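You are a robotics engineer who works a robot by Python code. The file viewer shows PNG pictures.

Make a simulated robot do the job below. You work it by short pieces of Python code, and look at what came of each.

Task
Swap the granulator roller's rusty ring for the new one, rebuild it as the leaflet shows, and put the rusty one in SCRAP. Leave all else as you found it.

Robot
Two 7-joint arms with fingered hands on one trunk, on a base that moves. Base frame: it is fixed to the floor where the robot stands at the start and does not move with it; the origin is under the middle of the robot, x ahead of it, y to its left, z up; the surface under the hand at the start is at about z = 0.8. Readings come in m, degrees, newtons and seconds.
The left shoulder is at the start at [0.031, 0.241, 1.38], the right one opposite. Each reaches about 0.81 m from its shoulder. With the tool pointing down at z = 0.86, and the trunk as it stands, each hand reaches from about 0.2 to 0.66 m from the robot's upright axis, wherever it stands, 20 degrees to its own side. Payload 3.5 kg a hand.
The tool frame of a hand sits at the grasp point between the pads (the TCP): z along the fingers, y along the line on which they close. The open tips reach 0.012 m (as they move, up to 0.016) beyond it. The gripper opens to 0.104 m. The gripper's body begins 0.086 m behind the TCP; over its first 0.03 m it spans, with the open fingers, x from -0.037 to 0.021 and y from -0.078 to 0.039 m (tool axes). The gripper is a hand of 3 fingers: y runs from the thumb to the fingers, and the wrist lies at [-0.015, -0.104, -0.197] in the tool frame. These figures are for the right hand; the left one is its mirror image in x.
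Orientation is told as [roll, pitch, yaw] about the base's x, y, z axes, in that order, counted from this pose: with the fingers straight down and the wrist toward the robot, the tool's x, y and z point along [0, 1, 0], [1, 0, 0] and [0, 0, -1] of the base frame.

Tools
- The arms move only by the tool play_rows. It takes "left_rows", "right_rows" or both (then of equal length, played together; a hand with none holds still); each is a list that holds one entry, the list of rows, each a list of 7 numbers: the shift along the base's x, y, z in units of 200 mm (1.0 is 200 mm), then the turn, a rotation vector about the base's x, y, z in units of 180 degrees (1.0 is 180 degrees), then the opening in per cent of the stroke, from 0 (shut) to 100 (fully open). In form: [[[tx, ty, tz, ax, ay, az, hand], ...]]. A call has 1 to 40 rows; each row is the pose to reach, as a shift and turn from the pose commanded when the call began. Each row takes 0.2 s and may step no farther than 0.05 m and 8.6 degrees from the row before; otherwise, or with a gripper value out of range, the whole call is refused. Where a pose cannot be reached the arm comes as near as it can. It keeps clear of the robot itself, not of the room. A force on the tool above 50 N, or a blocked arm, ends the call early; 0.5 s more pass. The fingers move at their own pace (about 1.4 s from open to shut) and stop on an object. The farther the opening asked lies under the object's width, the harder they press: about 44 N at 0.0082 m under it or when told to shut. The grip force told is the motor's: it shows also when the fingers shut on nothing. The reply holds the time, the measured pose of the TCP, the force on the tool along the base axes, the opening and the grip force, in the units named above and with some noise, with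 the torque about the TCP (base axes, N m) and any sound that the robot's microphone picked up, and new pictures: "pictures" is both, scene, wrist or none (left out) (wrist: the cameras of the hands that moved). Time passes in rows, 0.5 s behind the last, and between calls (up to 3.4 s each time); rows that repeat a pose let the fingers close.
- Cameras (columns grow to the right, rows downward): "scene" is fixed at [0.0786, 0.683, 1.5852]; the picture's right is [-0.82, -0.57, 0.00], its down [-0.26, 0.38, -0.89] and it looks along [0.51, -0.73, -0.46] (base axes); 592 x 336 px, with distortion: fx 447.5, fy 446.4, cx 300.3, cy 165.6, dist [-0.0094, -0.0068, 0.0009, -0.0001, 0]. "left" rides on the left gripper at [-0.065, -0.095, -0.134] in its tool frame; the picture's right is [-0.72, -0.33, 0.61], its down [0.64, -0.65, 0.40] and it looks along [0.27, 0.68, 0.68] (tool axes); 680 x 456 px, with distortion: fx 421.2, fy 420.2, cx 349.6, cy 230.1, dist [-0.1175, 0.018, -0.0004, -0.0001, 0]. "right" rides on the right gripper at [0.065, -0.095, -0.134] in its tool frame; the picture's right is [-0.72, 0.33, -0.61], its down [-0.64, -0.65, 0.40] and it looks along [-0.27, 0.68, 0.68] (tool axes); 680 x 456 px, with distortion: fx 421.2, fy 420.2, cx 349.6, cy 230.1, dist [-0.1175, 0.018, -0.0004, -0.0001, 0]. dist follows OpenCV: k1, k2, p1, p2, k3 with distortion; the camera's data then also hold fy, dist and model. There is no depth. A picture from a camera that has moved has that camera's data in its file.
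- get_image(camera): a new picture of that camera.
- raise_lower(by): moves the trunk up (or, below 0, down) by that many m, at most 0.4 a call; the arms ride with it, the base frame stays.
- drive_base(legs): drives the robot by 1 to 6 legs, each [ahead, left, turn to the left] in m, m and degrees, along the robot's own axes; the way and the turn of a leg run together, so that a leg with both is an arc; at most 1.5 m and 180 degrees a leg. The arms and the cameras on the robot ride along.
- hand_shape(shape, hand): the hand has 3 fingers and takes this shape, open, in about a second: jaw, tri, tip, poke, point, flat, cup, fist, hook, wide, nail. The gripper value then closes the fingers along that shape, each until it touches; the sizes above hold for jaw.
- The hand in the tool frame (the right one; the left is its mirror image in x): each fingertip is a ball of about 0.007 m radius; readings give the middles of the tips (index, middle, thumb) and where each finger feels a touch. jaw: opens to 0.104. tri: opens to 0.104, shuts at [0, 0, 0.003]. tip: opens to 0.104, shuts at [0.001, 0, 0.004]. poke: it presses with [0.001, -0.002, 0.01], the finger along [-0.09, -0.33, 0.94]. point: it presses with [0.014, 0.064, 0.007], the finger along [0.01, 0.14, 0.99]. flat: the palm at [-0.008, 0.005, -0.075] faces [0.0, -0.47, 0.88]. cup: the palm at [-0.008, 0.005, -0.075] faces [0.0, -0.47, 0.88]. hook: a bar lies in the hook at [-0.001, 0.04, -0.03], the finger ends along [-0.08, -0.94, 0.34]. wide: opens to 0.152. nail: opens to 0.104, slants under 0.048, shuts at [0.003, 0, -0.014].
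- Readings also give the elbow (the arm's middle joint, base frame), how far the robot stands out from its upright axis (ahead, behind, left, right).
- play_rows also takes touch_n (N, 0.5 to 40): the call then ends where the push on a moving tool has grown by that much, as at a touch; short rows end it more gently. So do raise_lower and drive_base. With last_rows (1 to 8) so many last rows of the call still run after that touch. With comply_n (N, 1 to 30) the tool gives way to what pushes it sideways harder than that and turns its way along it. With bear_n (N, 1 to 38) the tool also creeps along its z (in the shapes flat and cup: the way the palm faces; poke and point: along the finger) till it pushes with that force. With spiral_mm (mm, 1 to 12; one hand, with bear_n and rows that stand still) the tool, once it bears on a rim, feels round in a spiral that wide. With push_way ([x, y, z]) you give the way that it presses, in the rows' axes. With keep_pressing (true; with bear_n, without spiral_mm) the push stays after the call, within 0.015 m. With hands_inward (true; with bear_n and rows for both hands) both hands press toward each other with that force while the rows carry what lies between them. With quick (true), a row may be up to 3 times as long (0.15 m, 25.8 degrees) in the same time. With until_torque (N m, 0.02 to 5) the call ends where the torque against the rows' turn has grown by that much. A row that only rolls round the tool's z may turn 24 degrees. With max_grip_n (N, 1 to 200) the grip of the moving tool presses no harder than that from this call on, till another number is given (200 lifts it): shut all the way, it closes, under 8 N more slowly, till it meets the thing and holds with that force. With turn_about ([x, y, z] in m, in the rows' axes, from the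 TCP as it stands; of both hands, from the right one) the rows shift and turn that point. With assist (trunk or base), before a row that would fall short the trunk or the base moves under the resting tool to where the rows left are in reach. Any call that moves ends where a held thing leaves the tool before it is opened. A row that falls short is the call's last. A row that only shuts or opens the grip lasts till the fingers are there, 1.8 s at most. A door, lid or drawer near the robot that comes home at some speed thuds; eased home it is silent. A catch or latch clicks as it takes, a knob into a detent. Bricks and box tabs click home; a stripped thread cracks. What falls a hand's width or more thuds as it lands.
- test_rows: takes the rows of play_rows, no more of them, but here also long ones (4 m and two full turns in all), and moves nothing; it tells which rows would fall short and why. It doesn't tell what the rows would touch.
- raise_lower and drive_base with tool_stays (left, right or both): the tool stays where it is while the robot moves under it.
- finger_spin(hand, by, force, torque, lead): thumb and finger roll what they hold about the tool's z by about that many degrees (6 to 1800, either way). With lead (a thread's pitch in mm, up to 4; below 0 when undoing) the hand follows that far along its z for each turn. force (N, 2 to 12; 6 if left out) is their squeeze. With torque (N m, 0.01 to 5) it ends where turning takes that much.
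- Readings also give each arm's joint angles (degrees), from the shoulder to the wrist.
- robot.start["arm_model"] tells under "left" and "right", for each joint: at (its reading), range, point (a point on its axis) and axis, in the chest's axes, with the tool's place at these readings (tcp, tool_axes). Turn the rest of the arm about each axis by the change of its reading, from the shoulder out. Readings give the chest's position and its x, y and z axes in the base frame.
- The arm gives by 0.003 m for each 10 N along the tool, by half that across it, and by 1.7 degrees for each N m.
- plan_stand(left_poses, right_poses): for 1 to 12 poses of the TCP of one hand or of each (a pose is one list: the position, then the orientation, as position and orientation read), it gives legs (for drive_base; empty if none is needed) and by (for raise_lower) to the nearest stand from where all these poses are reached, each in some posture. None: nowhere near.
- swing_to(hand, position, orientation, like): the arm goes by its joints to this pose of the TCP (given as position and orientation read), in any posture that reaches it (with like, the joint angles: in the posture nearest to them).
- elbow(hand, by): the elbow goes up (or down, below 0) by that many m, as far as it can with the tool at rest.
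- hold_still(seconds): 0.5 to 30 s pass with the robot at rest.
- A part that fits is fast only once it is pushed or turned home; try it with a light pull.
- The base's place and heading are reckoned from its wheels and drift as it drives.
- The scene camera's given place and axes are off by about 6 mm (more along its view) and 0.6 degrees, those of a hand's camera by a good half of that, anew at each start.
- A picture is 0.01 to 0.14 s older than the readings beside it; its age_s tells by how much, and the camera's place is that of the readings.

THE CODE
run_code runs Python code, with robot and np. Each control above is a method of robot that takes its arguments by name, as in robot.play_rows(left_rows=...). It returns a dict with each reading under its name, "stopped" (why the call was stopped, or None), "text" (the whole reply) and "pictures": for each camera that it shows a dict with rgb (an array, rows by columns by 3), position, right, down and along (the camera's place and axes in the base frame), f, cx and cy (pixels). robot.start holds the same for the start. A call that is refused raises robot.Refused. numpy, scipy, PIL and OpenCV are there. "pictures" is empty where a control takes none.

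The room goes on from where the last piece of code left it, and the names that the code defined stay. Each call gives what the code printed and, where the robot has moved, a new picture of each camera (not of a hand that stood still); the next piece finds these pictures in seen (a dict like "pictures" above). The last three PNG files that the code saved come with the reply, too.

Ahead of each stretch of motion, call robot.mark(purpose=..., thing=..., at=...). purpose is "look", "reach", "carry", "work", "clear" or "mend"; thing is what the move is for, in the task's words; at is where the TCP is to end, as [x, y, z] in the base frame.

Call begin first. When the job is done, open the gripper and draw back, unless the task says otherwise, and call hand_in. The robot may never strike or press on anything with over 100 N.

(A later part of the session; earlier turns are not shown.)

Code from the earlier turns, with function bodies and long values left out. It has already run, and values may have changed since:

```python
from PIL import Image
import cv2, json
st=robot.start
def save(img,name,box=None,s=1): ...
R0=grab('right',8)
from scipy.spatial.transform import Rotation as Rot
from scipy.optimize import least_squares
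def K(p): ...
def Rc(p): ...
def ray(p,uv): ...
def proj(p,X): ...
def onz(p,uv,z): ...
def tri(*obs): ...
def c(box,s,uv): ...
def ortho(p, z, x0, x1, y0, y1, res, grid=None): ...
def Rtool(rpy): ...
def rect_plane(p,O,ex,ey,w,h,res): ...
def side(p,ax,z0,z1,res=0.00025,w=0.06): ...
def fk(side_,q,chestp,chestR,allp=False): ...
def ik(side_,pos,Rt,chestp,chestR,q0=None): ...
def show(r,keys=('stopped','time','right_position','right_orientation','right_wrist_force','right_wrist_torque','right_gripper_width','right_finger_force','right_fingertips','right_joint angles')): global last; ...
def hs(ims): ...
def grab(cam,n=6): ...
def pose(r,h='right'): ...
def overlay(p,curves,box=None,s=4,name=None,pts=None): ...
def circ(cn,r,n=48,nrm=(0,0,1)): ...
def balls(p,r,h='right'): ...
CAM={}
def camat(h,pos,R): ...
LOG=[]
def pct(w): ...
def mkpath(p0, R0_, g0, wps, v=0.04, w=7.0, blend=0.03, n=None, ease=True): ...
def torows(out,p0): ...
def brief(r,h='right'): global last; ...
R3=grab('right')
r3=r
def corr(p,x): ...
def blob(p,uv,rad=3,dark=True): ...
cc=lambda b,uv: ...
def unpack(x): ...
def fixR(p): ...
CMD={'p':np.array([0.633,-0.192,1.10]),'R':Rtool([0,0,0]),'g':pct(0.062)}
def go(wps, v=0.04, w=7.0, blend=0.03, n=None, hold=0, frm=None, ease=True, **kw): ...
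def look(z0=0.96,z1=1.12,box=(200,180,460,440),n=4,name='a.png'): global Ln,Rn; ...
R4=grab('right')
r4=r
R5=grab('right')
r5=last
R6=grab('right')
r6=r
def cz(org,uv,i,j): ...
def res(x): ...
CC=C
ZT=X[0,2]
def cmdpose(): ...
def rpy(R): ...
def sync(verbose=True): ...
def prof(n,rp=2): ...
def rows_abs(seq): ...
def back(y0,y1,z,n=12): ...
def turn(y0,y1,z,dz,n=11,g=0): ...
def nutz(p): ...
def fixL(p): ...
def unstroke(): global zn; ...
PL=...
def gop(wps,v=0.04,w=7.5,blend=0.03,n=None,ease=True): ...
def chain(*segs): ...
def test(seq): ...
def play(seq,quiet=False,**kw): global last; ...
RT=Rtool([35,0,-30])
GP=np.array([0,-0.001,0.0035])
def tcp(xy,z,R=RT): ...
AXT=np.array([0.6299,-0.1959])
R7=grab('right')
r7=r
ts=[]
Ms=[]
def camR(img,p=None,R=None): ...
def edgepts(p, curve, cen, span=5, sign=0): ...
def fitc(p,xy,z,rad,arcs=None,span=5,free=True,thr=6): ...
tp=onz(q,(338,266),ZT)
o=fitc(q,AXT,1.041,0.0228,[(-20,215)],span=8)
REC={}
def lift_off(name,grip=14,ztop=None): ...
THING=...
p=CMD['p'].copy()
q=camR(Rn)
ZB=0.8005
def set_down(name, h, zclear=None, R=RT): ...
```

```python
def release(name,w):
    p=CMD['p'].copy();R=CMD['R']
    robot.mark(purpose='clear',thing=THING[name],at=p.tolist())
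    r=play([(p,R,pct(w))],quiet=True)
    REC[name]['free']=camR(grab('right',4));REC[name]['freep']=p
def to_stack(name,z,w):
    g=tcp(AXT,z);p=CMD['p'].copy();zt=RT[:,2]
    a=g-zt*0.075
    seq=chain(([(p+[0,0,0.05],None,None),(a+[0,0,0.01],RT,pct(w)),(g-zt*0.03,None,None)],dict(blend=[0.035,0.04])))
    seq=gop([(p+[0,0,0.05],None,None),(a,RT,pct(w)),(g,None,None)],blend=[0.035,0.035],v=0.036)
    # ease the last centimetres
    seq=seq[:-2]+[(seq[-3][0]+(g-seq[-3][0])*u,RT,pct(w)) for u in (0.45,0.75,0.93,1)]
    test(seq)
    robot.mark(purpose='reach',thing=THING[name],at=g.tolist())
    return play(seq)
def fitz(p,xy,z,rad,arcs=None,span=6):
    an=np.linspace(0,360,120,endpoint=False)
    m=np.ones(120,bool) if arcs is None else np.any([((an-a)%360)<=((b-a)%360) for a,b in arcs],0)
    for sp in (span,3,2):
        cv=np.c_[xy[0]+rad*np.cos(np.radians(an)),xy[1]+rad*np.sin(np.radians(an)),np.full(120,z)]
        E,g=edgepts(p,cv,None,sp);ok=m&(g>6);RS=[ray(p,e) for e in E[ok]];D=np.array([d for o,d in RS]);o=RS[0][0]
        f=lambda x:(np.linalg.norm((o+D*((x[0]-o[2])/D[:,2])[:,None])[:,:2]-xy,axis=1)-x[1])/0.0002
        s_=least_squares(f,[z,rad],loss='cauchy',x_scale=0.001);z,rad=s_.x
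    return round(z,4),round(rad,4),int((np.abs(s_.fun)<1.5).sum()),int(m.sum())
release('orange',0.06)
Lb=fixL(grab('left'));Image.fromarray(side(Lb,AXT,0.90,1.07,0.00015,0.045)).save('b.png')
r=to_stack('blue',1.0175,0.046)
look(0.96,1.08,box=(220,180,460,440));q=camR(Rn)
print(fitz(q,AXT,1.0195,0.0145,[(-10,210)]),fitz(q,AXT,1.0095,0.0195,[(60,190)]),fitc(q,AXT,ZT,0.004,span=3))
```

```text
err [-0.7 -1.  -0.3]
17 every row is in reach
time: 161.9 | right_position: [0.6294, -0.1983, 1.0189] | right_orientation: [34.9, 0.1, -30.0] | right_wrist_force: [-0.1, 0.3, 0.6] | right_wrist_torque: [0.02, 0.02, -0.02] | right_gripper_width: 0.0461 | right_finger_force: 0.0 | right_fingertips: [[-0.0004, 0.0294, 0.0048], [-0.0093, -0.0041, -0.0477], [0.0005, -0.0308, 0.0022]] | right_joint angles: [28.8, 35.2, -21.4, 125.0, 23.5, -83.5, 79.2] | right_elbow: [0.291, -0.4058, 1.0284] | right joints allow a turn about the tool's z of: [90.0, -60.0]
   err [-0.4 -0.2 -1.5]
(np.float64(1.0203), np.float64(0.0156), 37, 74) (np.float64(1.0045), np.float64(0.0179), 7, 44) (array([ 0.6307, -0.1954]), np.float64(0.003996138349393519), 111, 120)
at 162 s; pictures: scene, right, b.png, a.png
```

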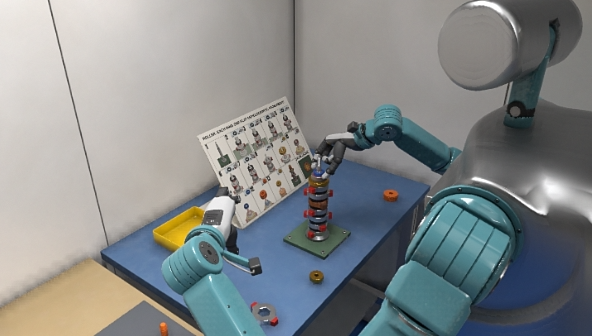

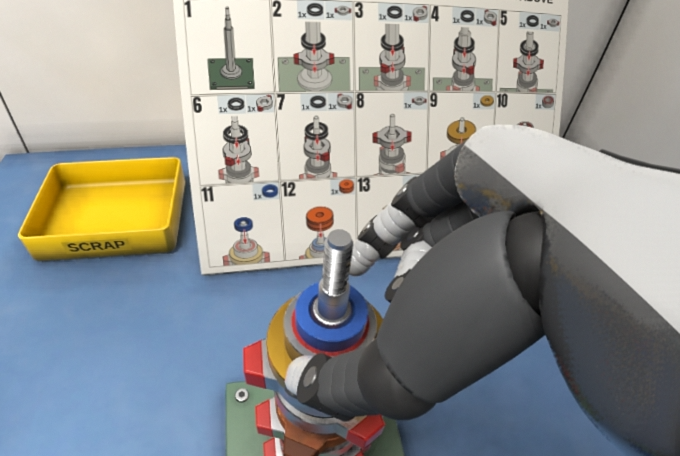

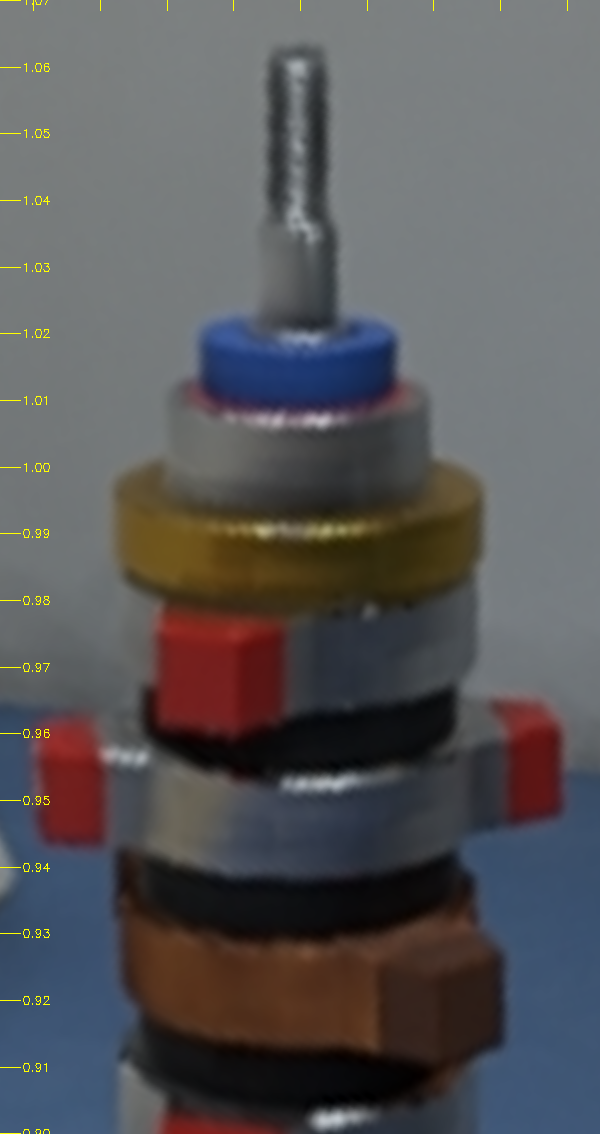

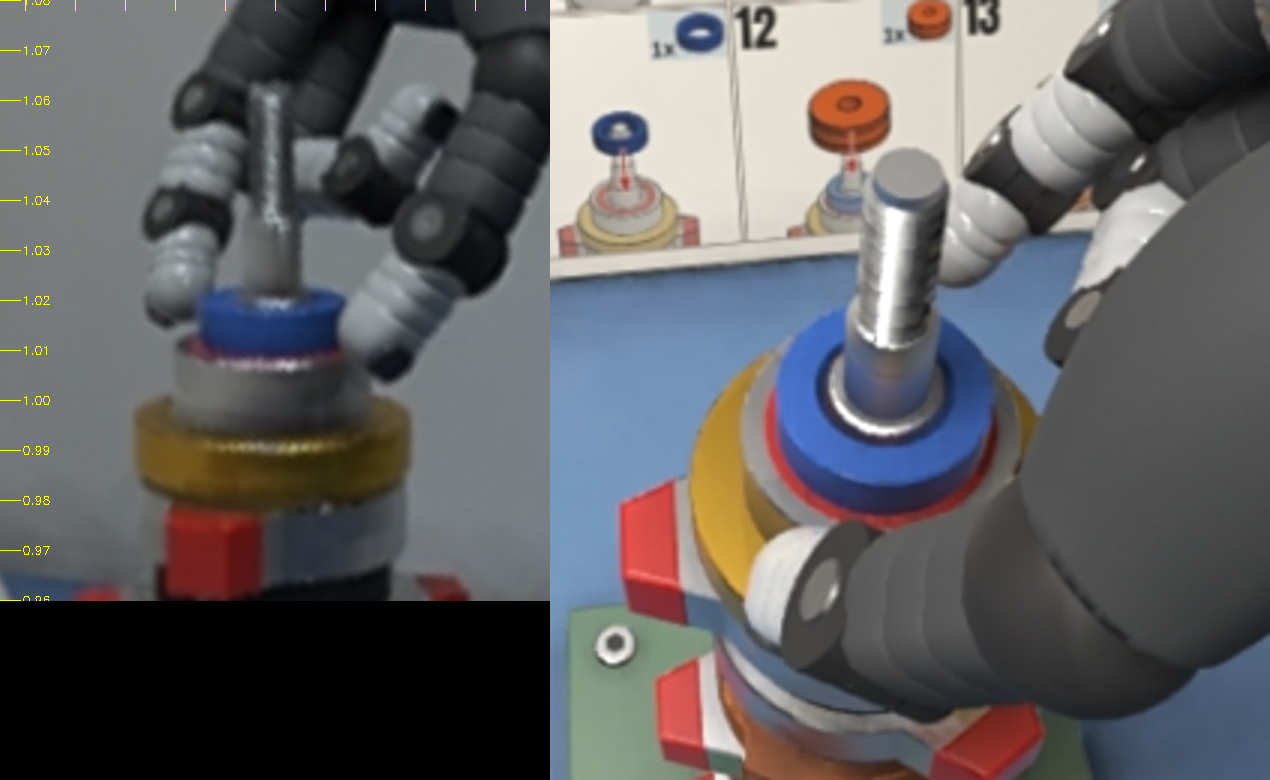

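```python
def take_up(name,zbot,grip=14,v=0.012):
    r=lift_off(name,grip)
    print([l for l in r['text'].split('\n') if 'right_touch' in l])
    p=CMD['p'].copy();dz=ZT+0.009-zbot
    robot.mark(purpose='carry',thing=THING[name],at=(p+[0,0,dz]).tolist())
    r=play(gop([(p+[0,0,dz],None,0)],v=v),touch_n=8)
    look(0.96,1.12,box=(220,180,460,440));REC[name]['air']=camR(Rn);return r
r=take_up('blue',1.010,grip=12)
```

```text
time: 163.6 | right_position: [0.6308, -0.1996, 1.0197] | right_orientation: [34.8, -0.2, -30.0] | right_wrist_force: [2.0, -0.1, 2.7] | right_mean force: [0.51, -0.53, 0.73] | right_wrist_torque: [0.01, -0.05, 0.02] | right_gripper_width: 0.0244 | right_finger_force: 12.2 | right_fingertips: [[0.0003, 0.018, 0.0042], [-0.0081, -0.0034, -0.0509], [0.0001, -0.0214, 0.0035]] | right_touch: [[0.0003, 0.0145, 0.0064], -, [-0.0004, -0.0162, 0.003]] | right_joint angles: [28.9, 35.3, -21.4, 125.1, 23.5, -83.5, 79.3] | right_elbow: [0.2906, -0.4034, 1.0265] | right joints allow a turn about the tool's z of: [90.0, -60.0]
   err [ 1.  -1.5 -0.7]
['right_touch: [[0.0003, 0.0145, 0.0064], -, [-0.0004, -0.0162, 0.003]]']
time: 166.7 | right_position: [0.6288, -0.1967, 1.0815] | right_orientation: [34.8, -0.1, -30.1] | right_wrist_force: [-0.4, 0.0, 0.2] | right_wrist_torque: [0.01, 0.0, 0.01] | right_gripper_width: 0.0239 | right_finger_force: 5.5 | right_fingertips: [[0.0003, 0.018, 0.0042], [-0.0093, -0.0019, -0.0583], [-0.0007, -0.0216, 0.0027]] | right_touch: [[-0.0004, 0.0126, 0.0035], -, [-0.0009, -0.017, 0.0029]] | right_joint angles: [38.4, 34.0, -19.7, 127.2, 29.1, -94.6, 79.4] | right_elbow: [0.3276, -0.4033, 1.0483] | right joints allow a turn about the tool's z of: [90.0, -240.0]
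   err [-1.   1.4 -0.6]
at 167 s; pictures: scene, right, a.png
```

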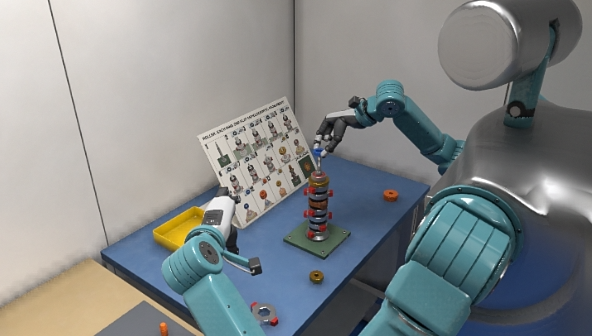

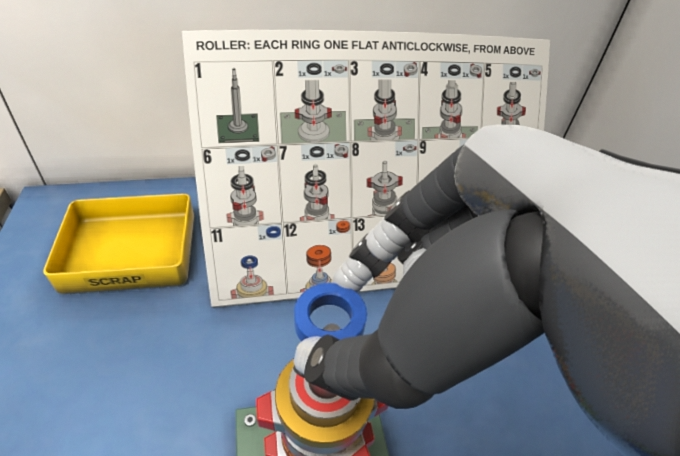

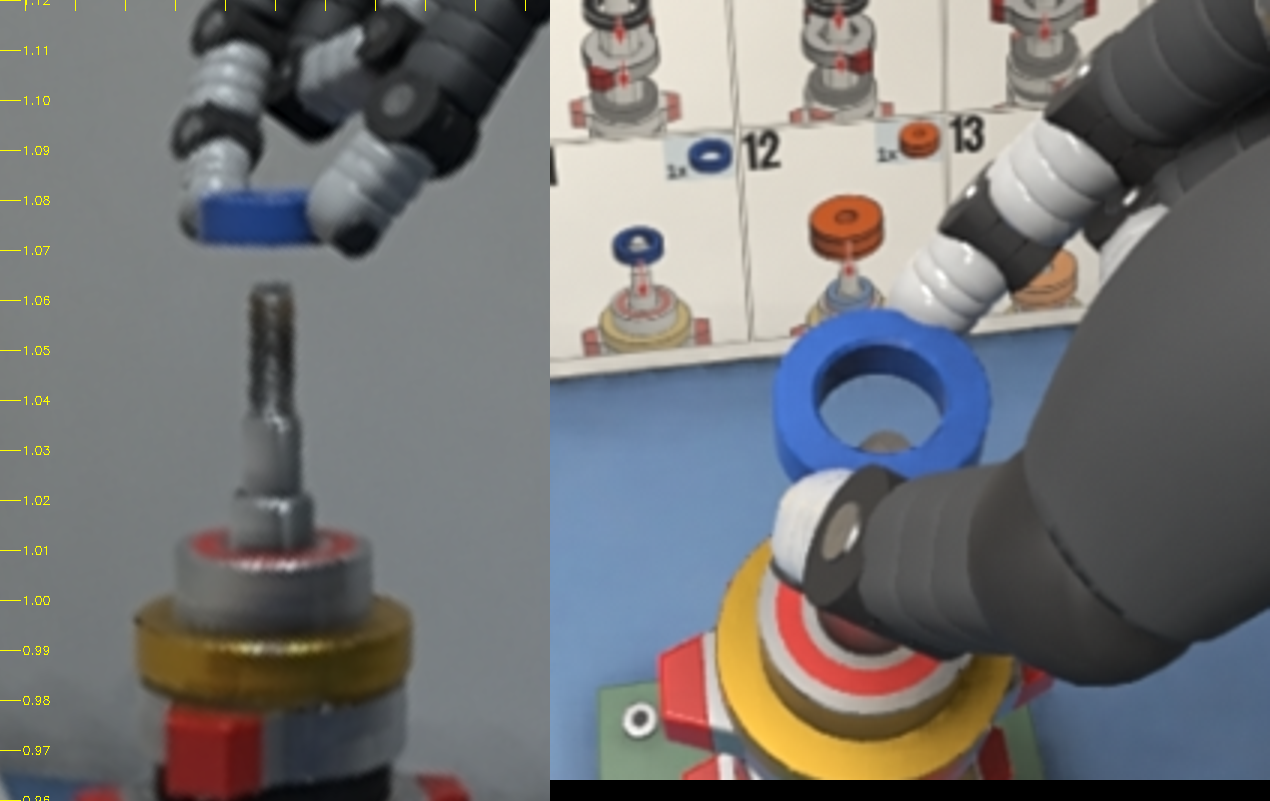

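```python
r=set_down('blue',0.008)
if r['stopped'] and 'as much as was asked' in r['stopped'] and r['right_gripper_width']>0.02:
    release('blue',0.044)
    a=overlay(REC['blue']['free'],[circ([*PL['blue'],ZB+0.0105],0.015)],(240,220,420,420),3)
    b=overlay(camR(REC['blue']['downimg']),[circ([*PL['blue'],ZB+0.0105],0.015)],(240,220,420,420),3)
    Image.fromarray(hs([b,a])).save('b.png')
    r=to_stack('bearing',1.0058,0.056)
    look(0.96,1.08,box=(220,180,460,440));q=camR(Rn)
    print(fitz(q,AXT,1.0105,0.0195,[(-10,210)]),fitc(q,AXT,ZT,0.004,span=4))
```

```text
13 every row is in reach
   err [ 0.3  0.  -1.9]
time: 171.2 | right_position: [0.6352, -0.5071, 0.8137] | right_orientation: [34.8, 0.0, -30.0] | right_wrist_force: [-0.4, 1.2, 1.1] | right_wrist_torque: [-0.01, 0.04, 0.0] | right_gripper_width: 0.0238 | right_finger_force: 7.1 | right_fingertips: [[0.0003, 0.018, 0.0042], [-0.0079, -0.0022, -0.0579], [-0.0007, -0.0216, 0.0027]] | right_touch: [[0.0002, 0.0135, 0.0046], -, [-0.001, -0.0181, 0.0054]] | right_joint angles: [16.6, 42.5, 2.0, 59.5, 76.4, -39.8, 1.3] | right_elbow: [0.2385, -0.4471, 1.0342] | right joints allow a turn about the tool's z of: [100.0, -30.0] | stopped in row 5 (right hand): the force on the tool changed by as much as was asked; the commanded pose now lies on the row's line, as far along as the tool got
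STOPPED at [ 0.6349 -0.5072  0.8137] off line 0.0004
pinch line over bench 0.010332967844988494
   err [0.3 0.  0.1]
17 every row is in reach
time: 176.6 | right_position: [0.6296, -0.1979, 1.0081] | right_orientation: [34.8, 0.0, -30.0] | right_wrist_force: [-0.9, 0.1, 0.5] | right_wrist_torque: [-0.01, 0.02, 0.04] | right_gripper_width: 0.0554 | right_finger_force: 0.0 | right_fingertips: [[-0.0001, 0.0357, 0.0041], [-0.0096, -0.004, -0.0469], [0.0003, -0.0358, 0.0028]] | right_joint angles: [26.5, 33.4, -20.2, 124.3, 21.7, -82.3, 77.4] | right_elbow: [0.2854, -0.4008, 1.017] | right joints allow a turn about the tool's z of: [40.0, -60.0]
   err [-0.2  0.2 -0.6]
(np.float64(1.008), np.float64(0.0188), 27, 74) (array([ 0.6299, -0.1958]), np.float64(0.004866845516173568), 91, 120)
at 177 s; pictures: scene, right, b.png, a.png
```

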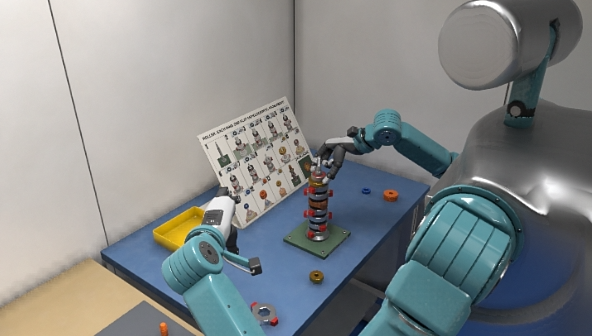

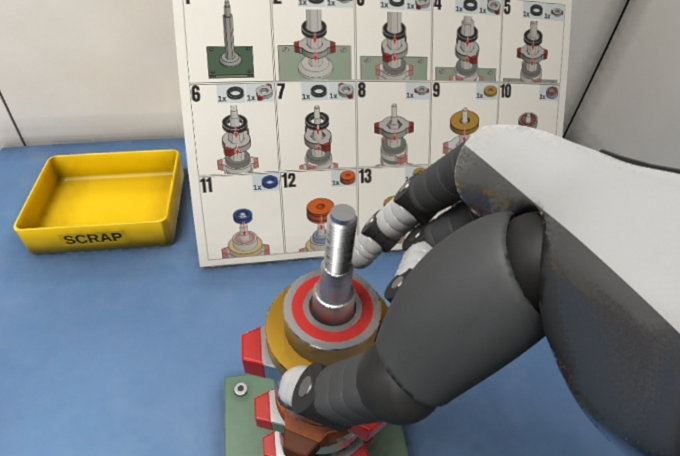

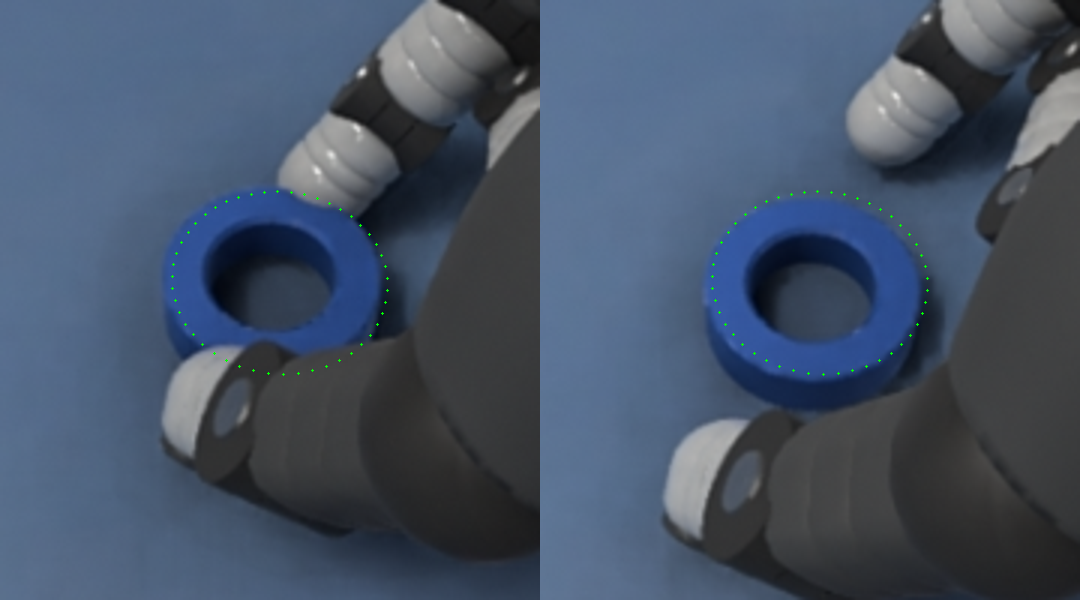

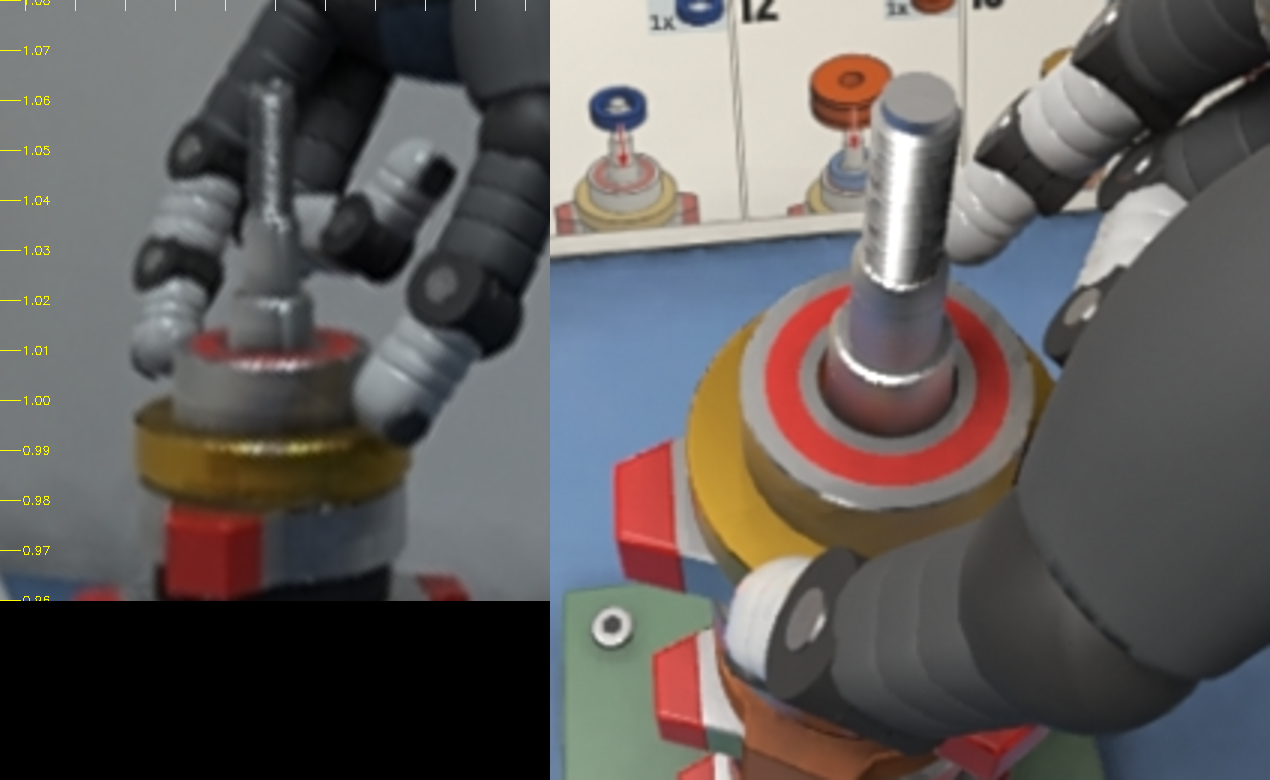

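```python
r=take_up('bearing',0.9965,grip=14)
```

```text
time: 178.6 | right_position: [0.6295, -0.1978, 1.0084] | right_orientation: [34.8, -0.2, -30.1] | right_wrist_force: [1.2, -0.3, 1.2] | right_mean force: [0.35, 0.2, 0.1] | right_wrist_torque: [0.02, -0.02, -0.01] | right_gripper_width: 0.0344 | right_finger_force: 14.2 | right_fingertips: [[-0.0003, 0.0225, 0.0037], [-0.0078, -0.0041, -0.055], [0.0001, -0.026, 0.0028]] | right_touch: [[-0.0008, 0.018, 0.0051], -, [-0.002, -0.0222, 0.0041]] | right_joint angles: [26.4, 33.4, -20.2, 124.4, 21.7, -82.2, 77.4] | right_elbow: [0.2854, -0.4008, 1.017] | right joints allow a turn about the tool's z of: [40.0, -60.0]
   err [-0.3  0.3 -0.3]
['right_touch: [[-0.0008, 0.018, 0.0051], -, [-0.002, -0.0222, 0.0041]]']
time: 182.3 | right_position: [0.6292, -0.1969, 1.0833] | right_orientation: [34.8, -0.1, -30.1] | right_wrist_force: [-0.2, 0.6, -1.3] | right_wrist_torque: [-0.01, 0.01, -0.04] | right_gripper_width: 0.0333 | right_finger_force: 14.3 | right_fingertips: [[-0.0011, 0.0232, 0.0048], [-0.0083, -0.0031, -0.0582], [0.0001, -0.026, 0.0028]] | right_touch: [[-0.0002, 0.0185, 0.004], -, [-0.0004, -0.0208, 0.0033]] | right_joint angles: [38.0, 33.0, -18.8, 127.2, 28.5, -95.2, 78.3] | right_elbow: [0.3259, -0.3978, 1.0499] | right joints allow a turn about the tool's z of: [90.0, -240.0]
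   err [-0.6  1.2 -0.6]
at 182 s; pictures: scene, right, a.png
```

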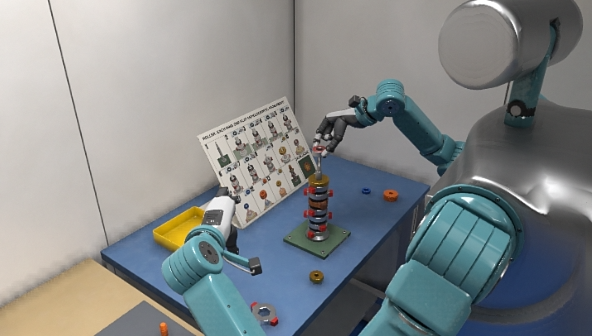

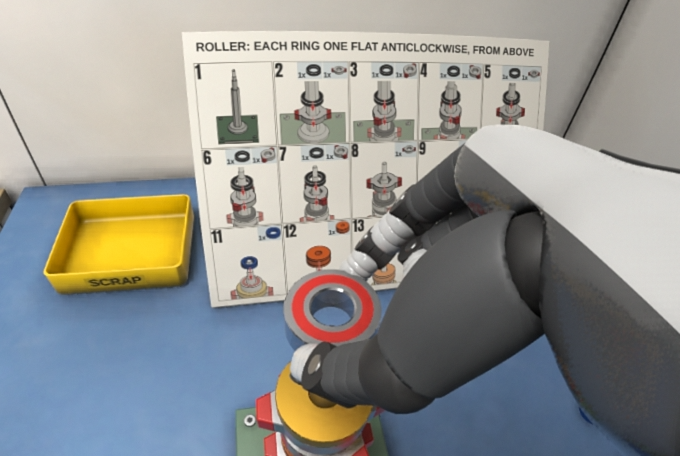

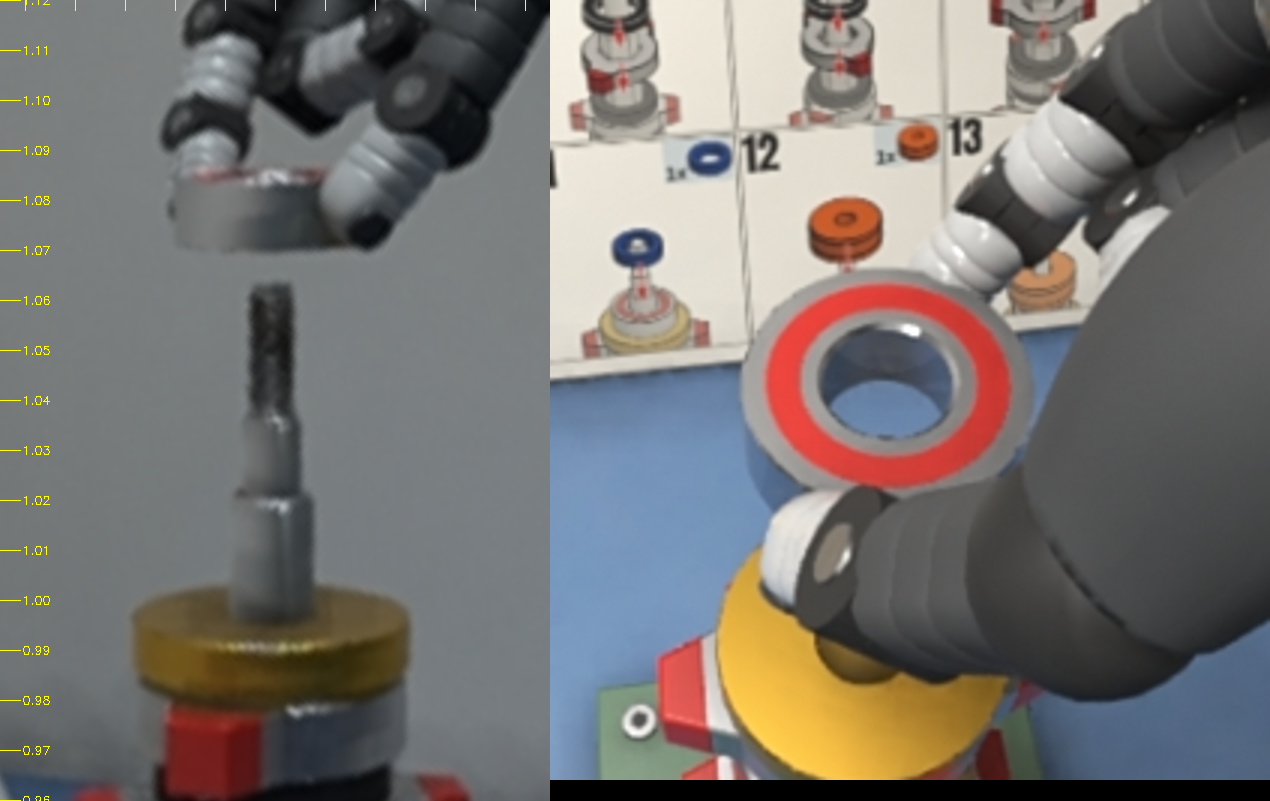

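```python
PL.update({'bearing':(0.55,-0.425),'washer':(0.55,-0.425),'ring7':(0.65,-0.415),'spA':(0.65,-0.415),'ring6':(0.56,-0.335),'spB':(0.56,-0.335)})
def landed(r,w): return bool(r['stopped']) and 'as much as was asked' in r['stopped'] and r['right_gripper_width']>w
def pair(name,ztop,rad):
    a=overlay(REC[name]['free'],[circ([*PL[name],ztop],rad)],(210,200,450,440),2.5)
    b=overlay(camR(REC[name]['downimg']),[circ([*PL[name],ztop],rad)],(210,200,450,440),2.5)
    Image.fromarray(hs([b,a])).save('b.png')
r=set_down('bearing',0.0098)
if landed(r,0.03):
    release('bearing',0.054);pair('bearing',ZB+0.0135,0.0195)
    print(fitc(REC['bearing']['free'],PL['bearing'],ZB+0.0135,0.016,[(-60,200)],span=5))
    r=to_stack('washer',0.9925,0.072)
    look(0.95,1.08,box=(220,180,460,440));q=camR(Rn)
    print(fitz(q,AXT,0.9965,0.0275,[(10,190)]),fitc(q,AXT,ZT,0.004,span=4))
```

```text
12 every row is in reach
   err [-0.6  0.2 -0.6]
time: 186.7 | right_position: [0.5495, -0.4263, 0.8124] | right_orientation: [34.9, 0.0, -30.0] | right_wrist_force: [0.5, 0.1, 1.3] | right_wrist_torque: [0.02, 0.02, -0.03] | right_gripper_width: 0.0322 | right_finger_force: 13.8 | right_fingertips: [[0.0002, 0.0234, 0.0043], [-0.0085, -0.0018, -0.0593], [0.0003, -0.0243, 0.003]] | right_touch: [[-0.0005, 0.0188, 0.0045], -, [-0.001, -0.0204, 0.0043]] | right_joint angles: [-12.0, 40.9, 9.5, 94.0, 57.8, -34.4, 28.6] | right_elbow: [0.1272, -0.4402, 1.0249] | right joints allow a turn about the tool's z of: [160.0, -10.0] | stopped in row 6 (right hand): the force on the tool changed by as much as was asked; the commanded pose now lies on the row's line, as far along as the tool got
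STOPPED at [ 0.5499 -0.4272  0.8124] off line 0.001
pinch line over bench 0.009032967844988526
   err [-0.3  0.8 -0.4]
(array([ 0.551 , -0.4241]), np.float64(0.016655624548208608), 87, 87)
15 every row is in reach
time: 191.6 | right_position: [0.6276, -0.1962, 0.9963] | right_orientation: [34.9, 0.0, -30.0] | right_wrist_force: [-0.4, -0.1, 0.1] | right_wrist_torque: [0.01, 0.01, 0.02] | right_gripper_width: 0.071 | right_finger_force: 0.1 | right_fingertips: [[-0.0003, 0.0433, 0.004], [-0.0091, -0.0041, -0.0463], [-0.0005, -0.0433, 0.0034]] | right_joint angles: [22.9, 29.0, -16.9, 123.7, 18.9, -81.8, 72.7] | right_elbow: [0.2731, -0.3828, 1.0043] | right joints allow a turn about the tool's z of: [40.0, -60.0]
   err [-2.2  1.9  0.9]
(np.float64(0.9991), np.float64(0.027), 53, 60) (array([ 0.6313, -0.1965]), np.float64(0.004011265627854102), 97, 120)
at 192 s; pictures: scene, right, b.png, a.png
```

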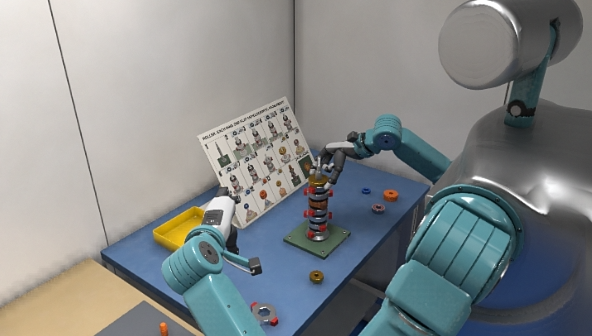

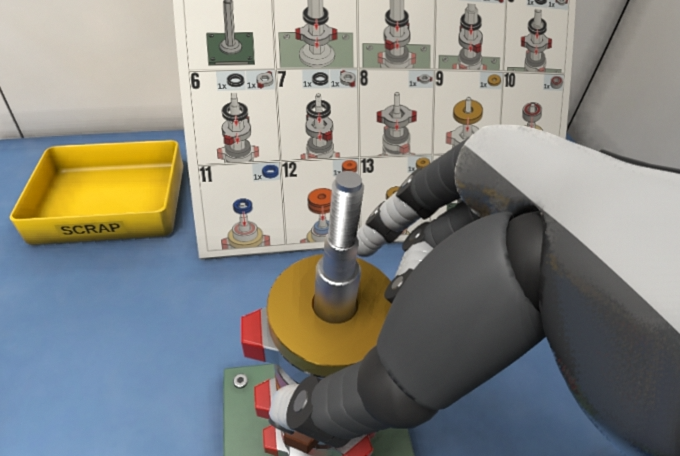

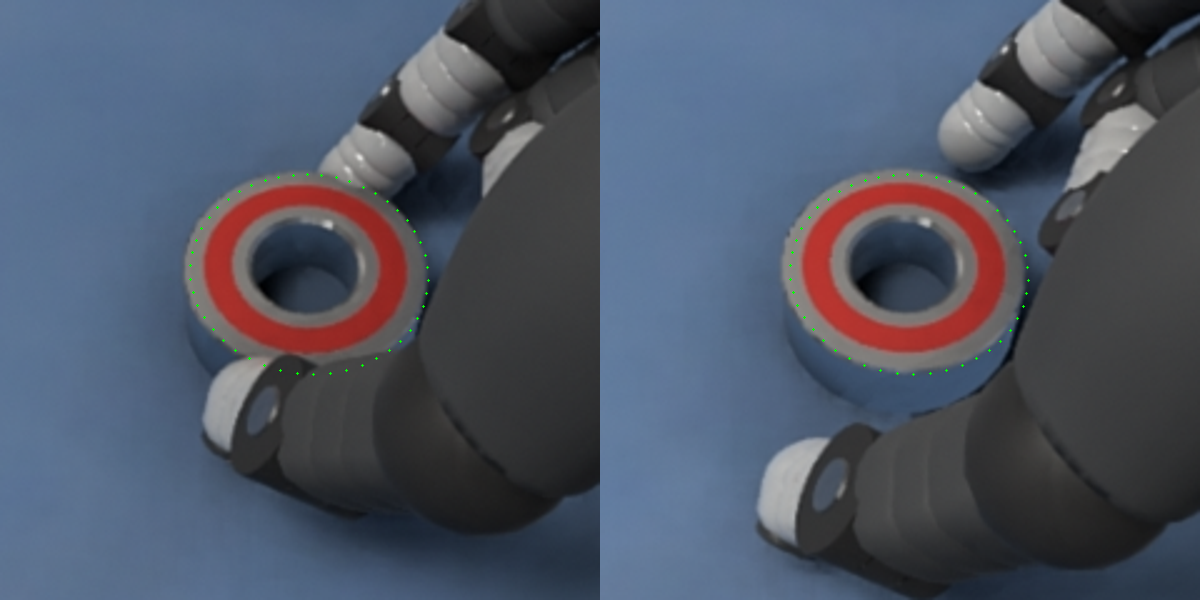

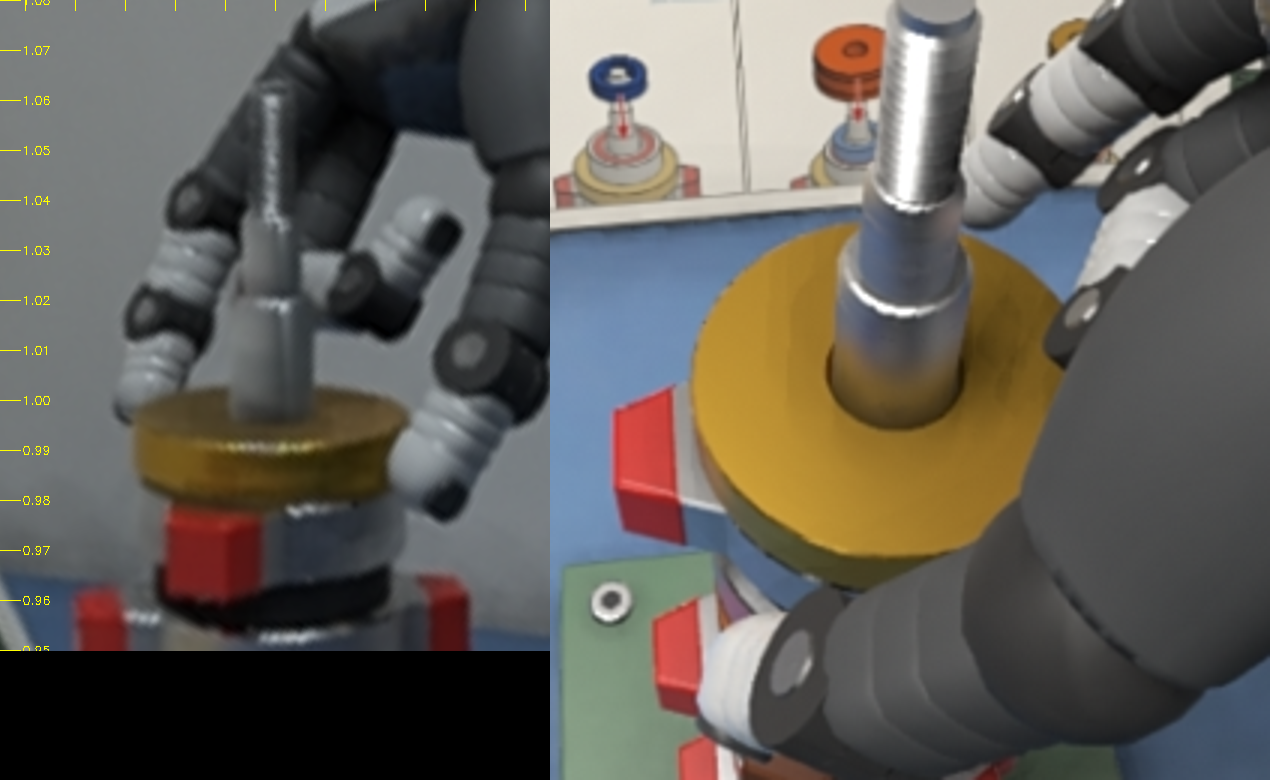

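```python
def lift_off(name,grip=14,d=(0,0,0)):
    p=CMD['p'].copy()+d;R=CMD['R']
    REC[name]={'p':p.copy(),'before':grab('right',3)}
    robot.mark(purpose='reach',thing=THING[name],at=p.tolist())
    r=play([(p,R,0)]*(4 if np.any(d) else 3),max_grip_n=grip)
    REC[name]['held']=grab('right',3);REC[name]['r']=LOG[-1]
    return r
def take_up(name,zbot,grip=14,v=0.014,d=(0,0,0),tn=9):
    r=lift_off(name,grip,d)
    if r['right_finger_force']<3: print('no grip');look();return r
    p=CMD['p'].copy();dz=ZT+0.009-zbot
    robot.mark(purpose='carry',thing=THING[name],at=(p+[0,0,dz]).tolist())
    r=play(gop([(p+[0,0,dz],None,0)],v=v),touch_n=tn)
    look(0.93,1.12,box=(220,180,460,440));REC[name]['air']=camR(Rn);return r
r=take_up('washer',0.9855,grip=15,d=np.array([0.001,-0.0005,0]))
```

```text
time: 192.9 | right_position: [0.6311, -0.1983, 0.9949] | right_orientation: [34.7, -0.1, -30.0] | right_wrist_force: [1.0, -1.1, -0.1] | right_mean force: [0.0, -0.13, 0.35] | right_wrist_torque: [-0.01, 0.01, 0.01] | right_gripper_width: 0.0513 | right_finger_force: 15.1 | right_fingertips: [[-0.0005, 0.0312, 0.0043], [-0.009, -0.0038, -0.0478], [-0.0004, -0.0348, 0.0029]] | right_touch: [[-0.0003, 0.026, 0.0038], -, [0.0, -0.029, 0.0038]] | right_joint angles: [23.1, 29.0, -16.8, 123.3, 19.0, -81.6, 72.6] | right_elbow: [0.274, -0.3806, 1.0023] | right joints allow a turn about the tool's z of: [40.0, -60.0]
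   err [ 0.3  0.3 -0.5]
time: 196.9 | right_position: [0.6315, -0.1994, 1.0819] | right_orientation: [34.9, -0.1, -30.1] | right_wrist_force: [0.2, 0.3, -2.1] | right_wrist_torque: [-0.02, 0.01, 0.02] | right_gripper_width: 0.0486 | right_finger_force: 15.0 | right_fingertips: [[-0.0005, 0.0294, 0.004], [-0.0082, -0.0016, -0.0589], [0.0009, -0.0345, 0.0026]] | right_touch: [[0.0009, 0.0266, 0.0045], -, [0.0001, -0.0292, 0.0028]] | right_joint angles: [36.7, 28.8, -15.3, 126.5, 26.3, -97.0, 73.8] | right_elbow: [0.3312, -0.3744, 1.0307] | right joints allow a turn about the tool's z of: [90.0, -240.0]
   err [ 0.7 -0.8  0.3]
at 197 s; pictures: scene, right, a.png
```

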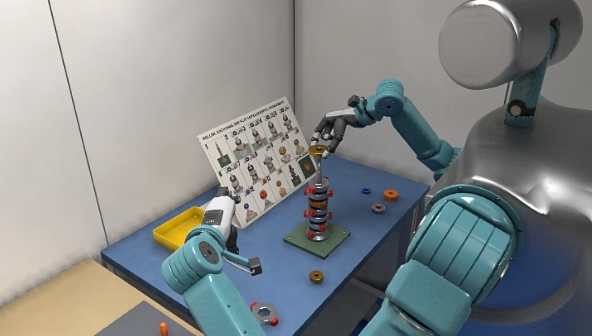

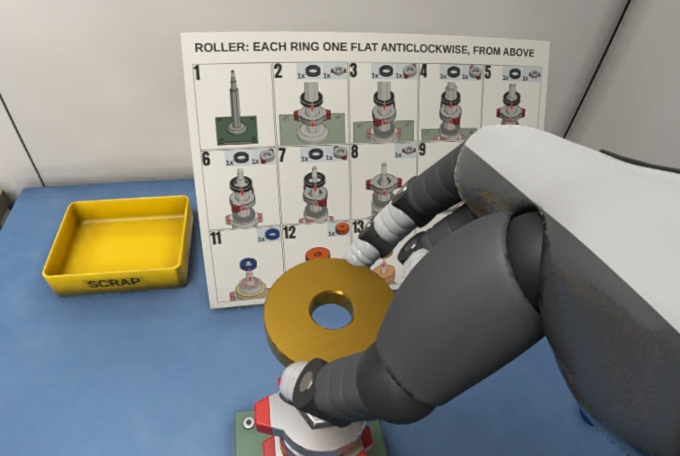

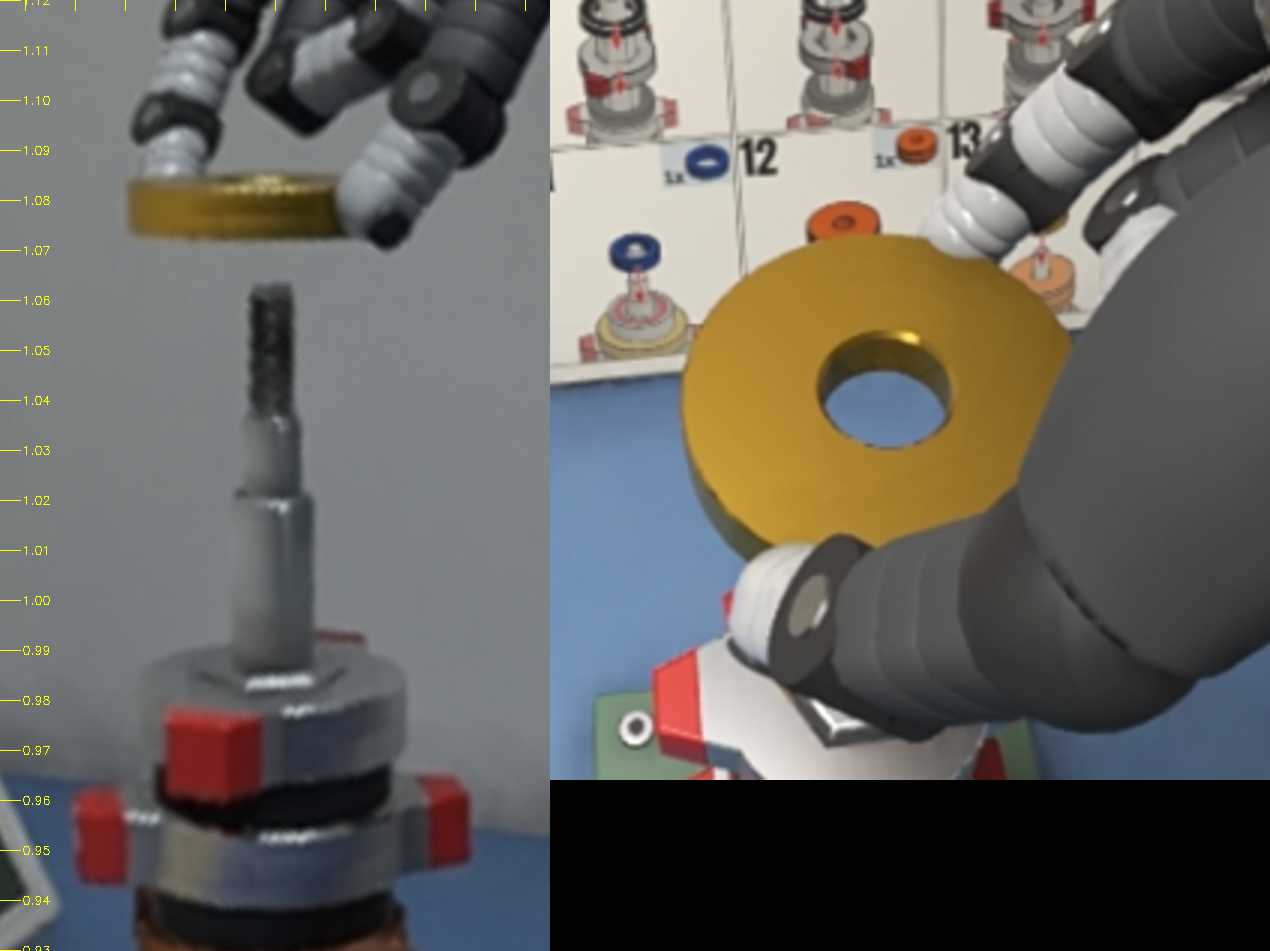

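```python
PL['washer']=(0.551,-0.4245)
def tipfit(q):
    o=fitc(q,AXT,ZT,0.004,span=5);return o
r=set_down('washer',0.0135+0.007)
if landed(r,0.04):
    release('washer',0.070);pair('washer',ZB+0.0245,0.0275)
    print(fitc(REC['washer']['free'],PL['washer'],ZB+0.0245,0.009,span=5))
    r=to_stack('ring7',0.9803,0.070)
    look(0.93,1.08,box=(200,150,460,440));q=camR(Rn)
    print(tipfit(q))
    Image.fromarray(ortho(q,0.9855,AXT[0]-0.05,AXT[0]+0.05,AXT[1]-0.05,AXT[1]+0.05,0.000125,0.01)).save('c.png')
```

```text
12 every row is in reach
   err [ 1.1 -0.7 -1. ]
time: 201.4 | right_position: [0.5501, -0.4264, 0.8232] | right_orientation: [34.8, 0.0, -30.0] | right_wrist_force: [0.1, 1.1, -0.2] | right_wrist_torque: [0.0, 0.02, -0.02] | right_gripper_width: 0.0484 | right_finger_force: 15.7 | right_fingertips: [[-0.0005, 0.0294, 0.004], [-0.0082, -0.0016, -0.0589], [0.0009, -0.0345, 0.0026]] | right_touch: [[0.0008, 0.0261, 0.0033], -, [0.0, -0.029, 0.003]] | right_joint angles: [-10.5, 35.0, 15.8, 95.8, 56.0, -41.8, 24.0] | right_elbow: [0.124, -0.4234, 1.0077] | right joints allow a turn about the tool's z of: [170.0, -100.0] | stopped in row 6 (right hand): the force on the tool changed by as much as was asked; the commanded pose now lies on the row's line, as far along as the tool got
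STOPPED at [ 0.5509 -0.4267  0.8232] off line 0.0008
pinch line over bench 0.019832967844988558
   err [-0.8  0.2 -0.1]
(array([ 0.5498, -0.4229]), np.float64(0.009159764363254504), 75, 120)
15 every row is in reach
time: 206.0 | right_position: [0.6293, -0.1981, 0.9829] | right_orientation: [34.8, -0.1, -30.0] | right_wrist_force: [0.3, -0.1, 0.3] | right_wrist_torque: [0.0, -0.05, 0.0] | right_gripper_width: 0.0706 | right_finger_force: 0.1 | right_fingertips: [[-0.0004, 0.0419, 0.0044], [-0.009, -0.0039, -0.0467], [0.0004, -0.044, 0.002]] | right_joint angles: [20.0, 24.0, -13.3, 122.4, 16.4, -80.9, 67.2] | right_elbow: [0.2651, -0.3569, 0.9878] | right joints allow a turn about the tool's z of: [40.0, -60.0]
   err [-0.5  0.  -0.3]
(array([ 0.6294, -0.1954]), np.float64(0.00394733123178226), 96, 120)
at 206 s; pictures: scene, right, b.png, a.png, c.png
```

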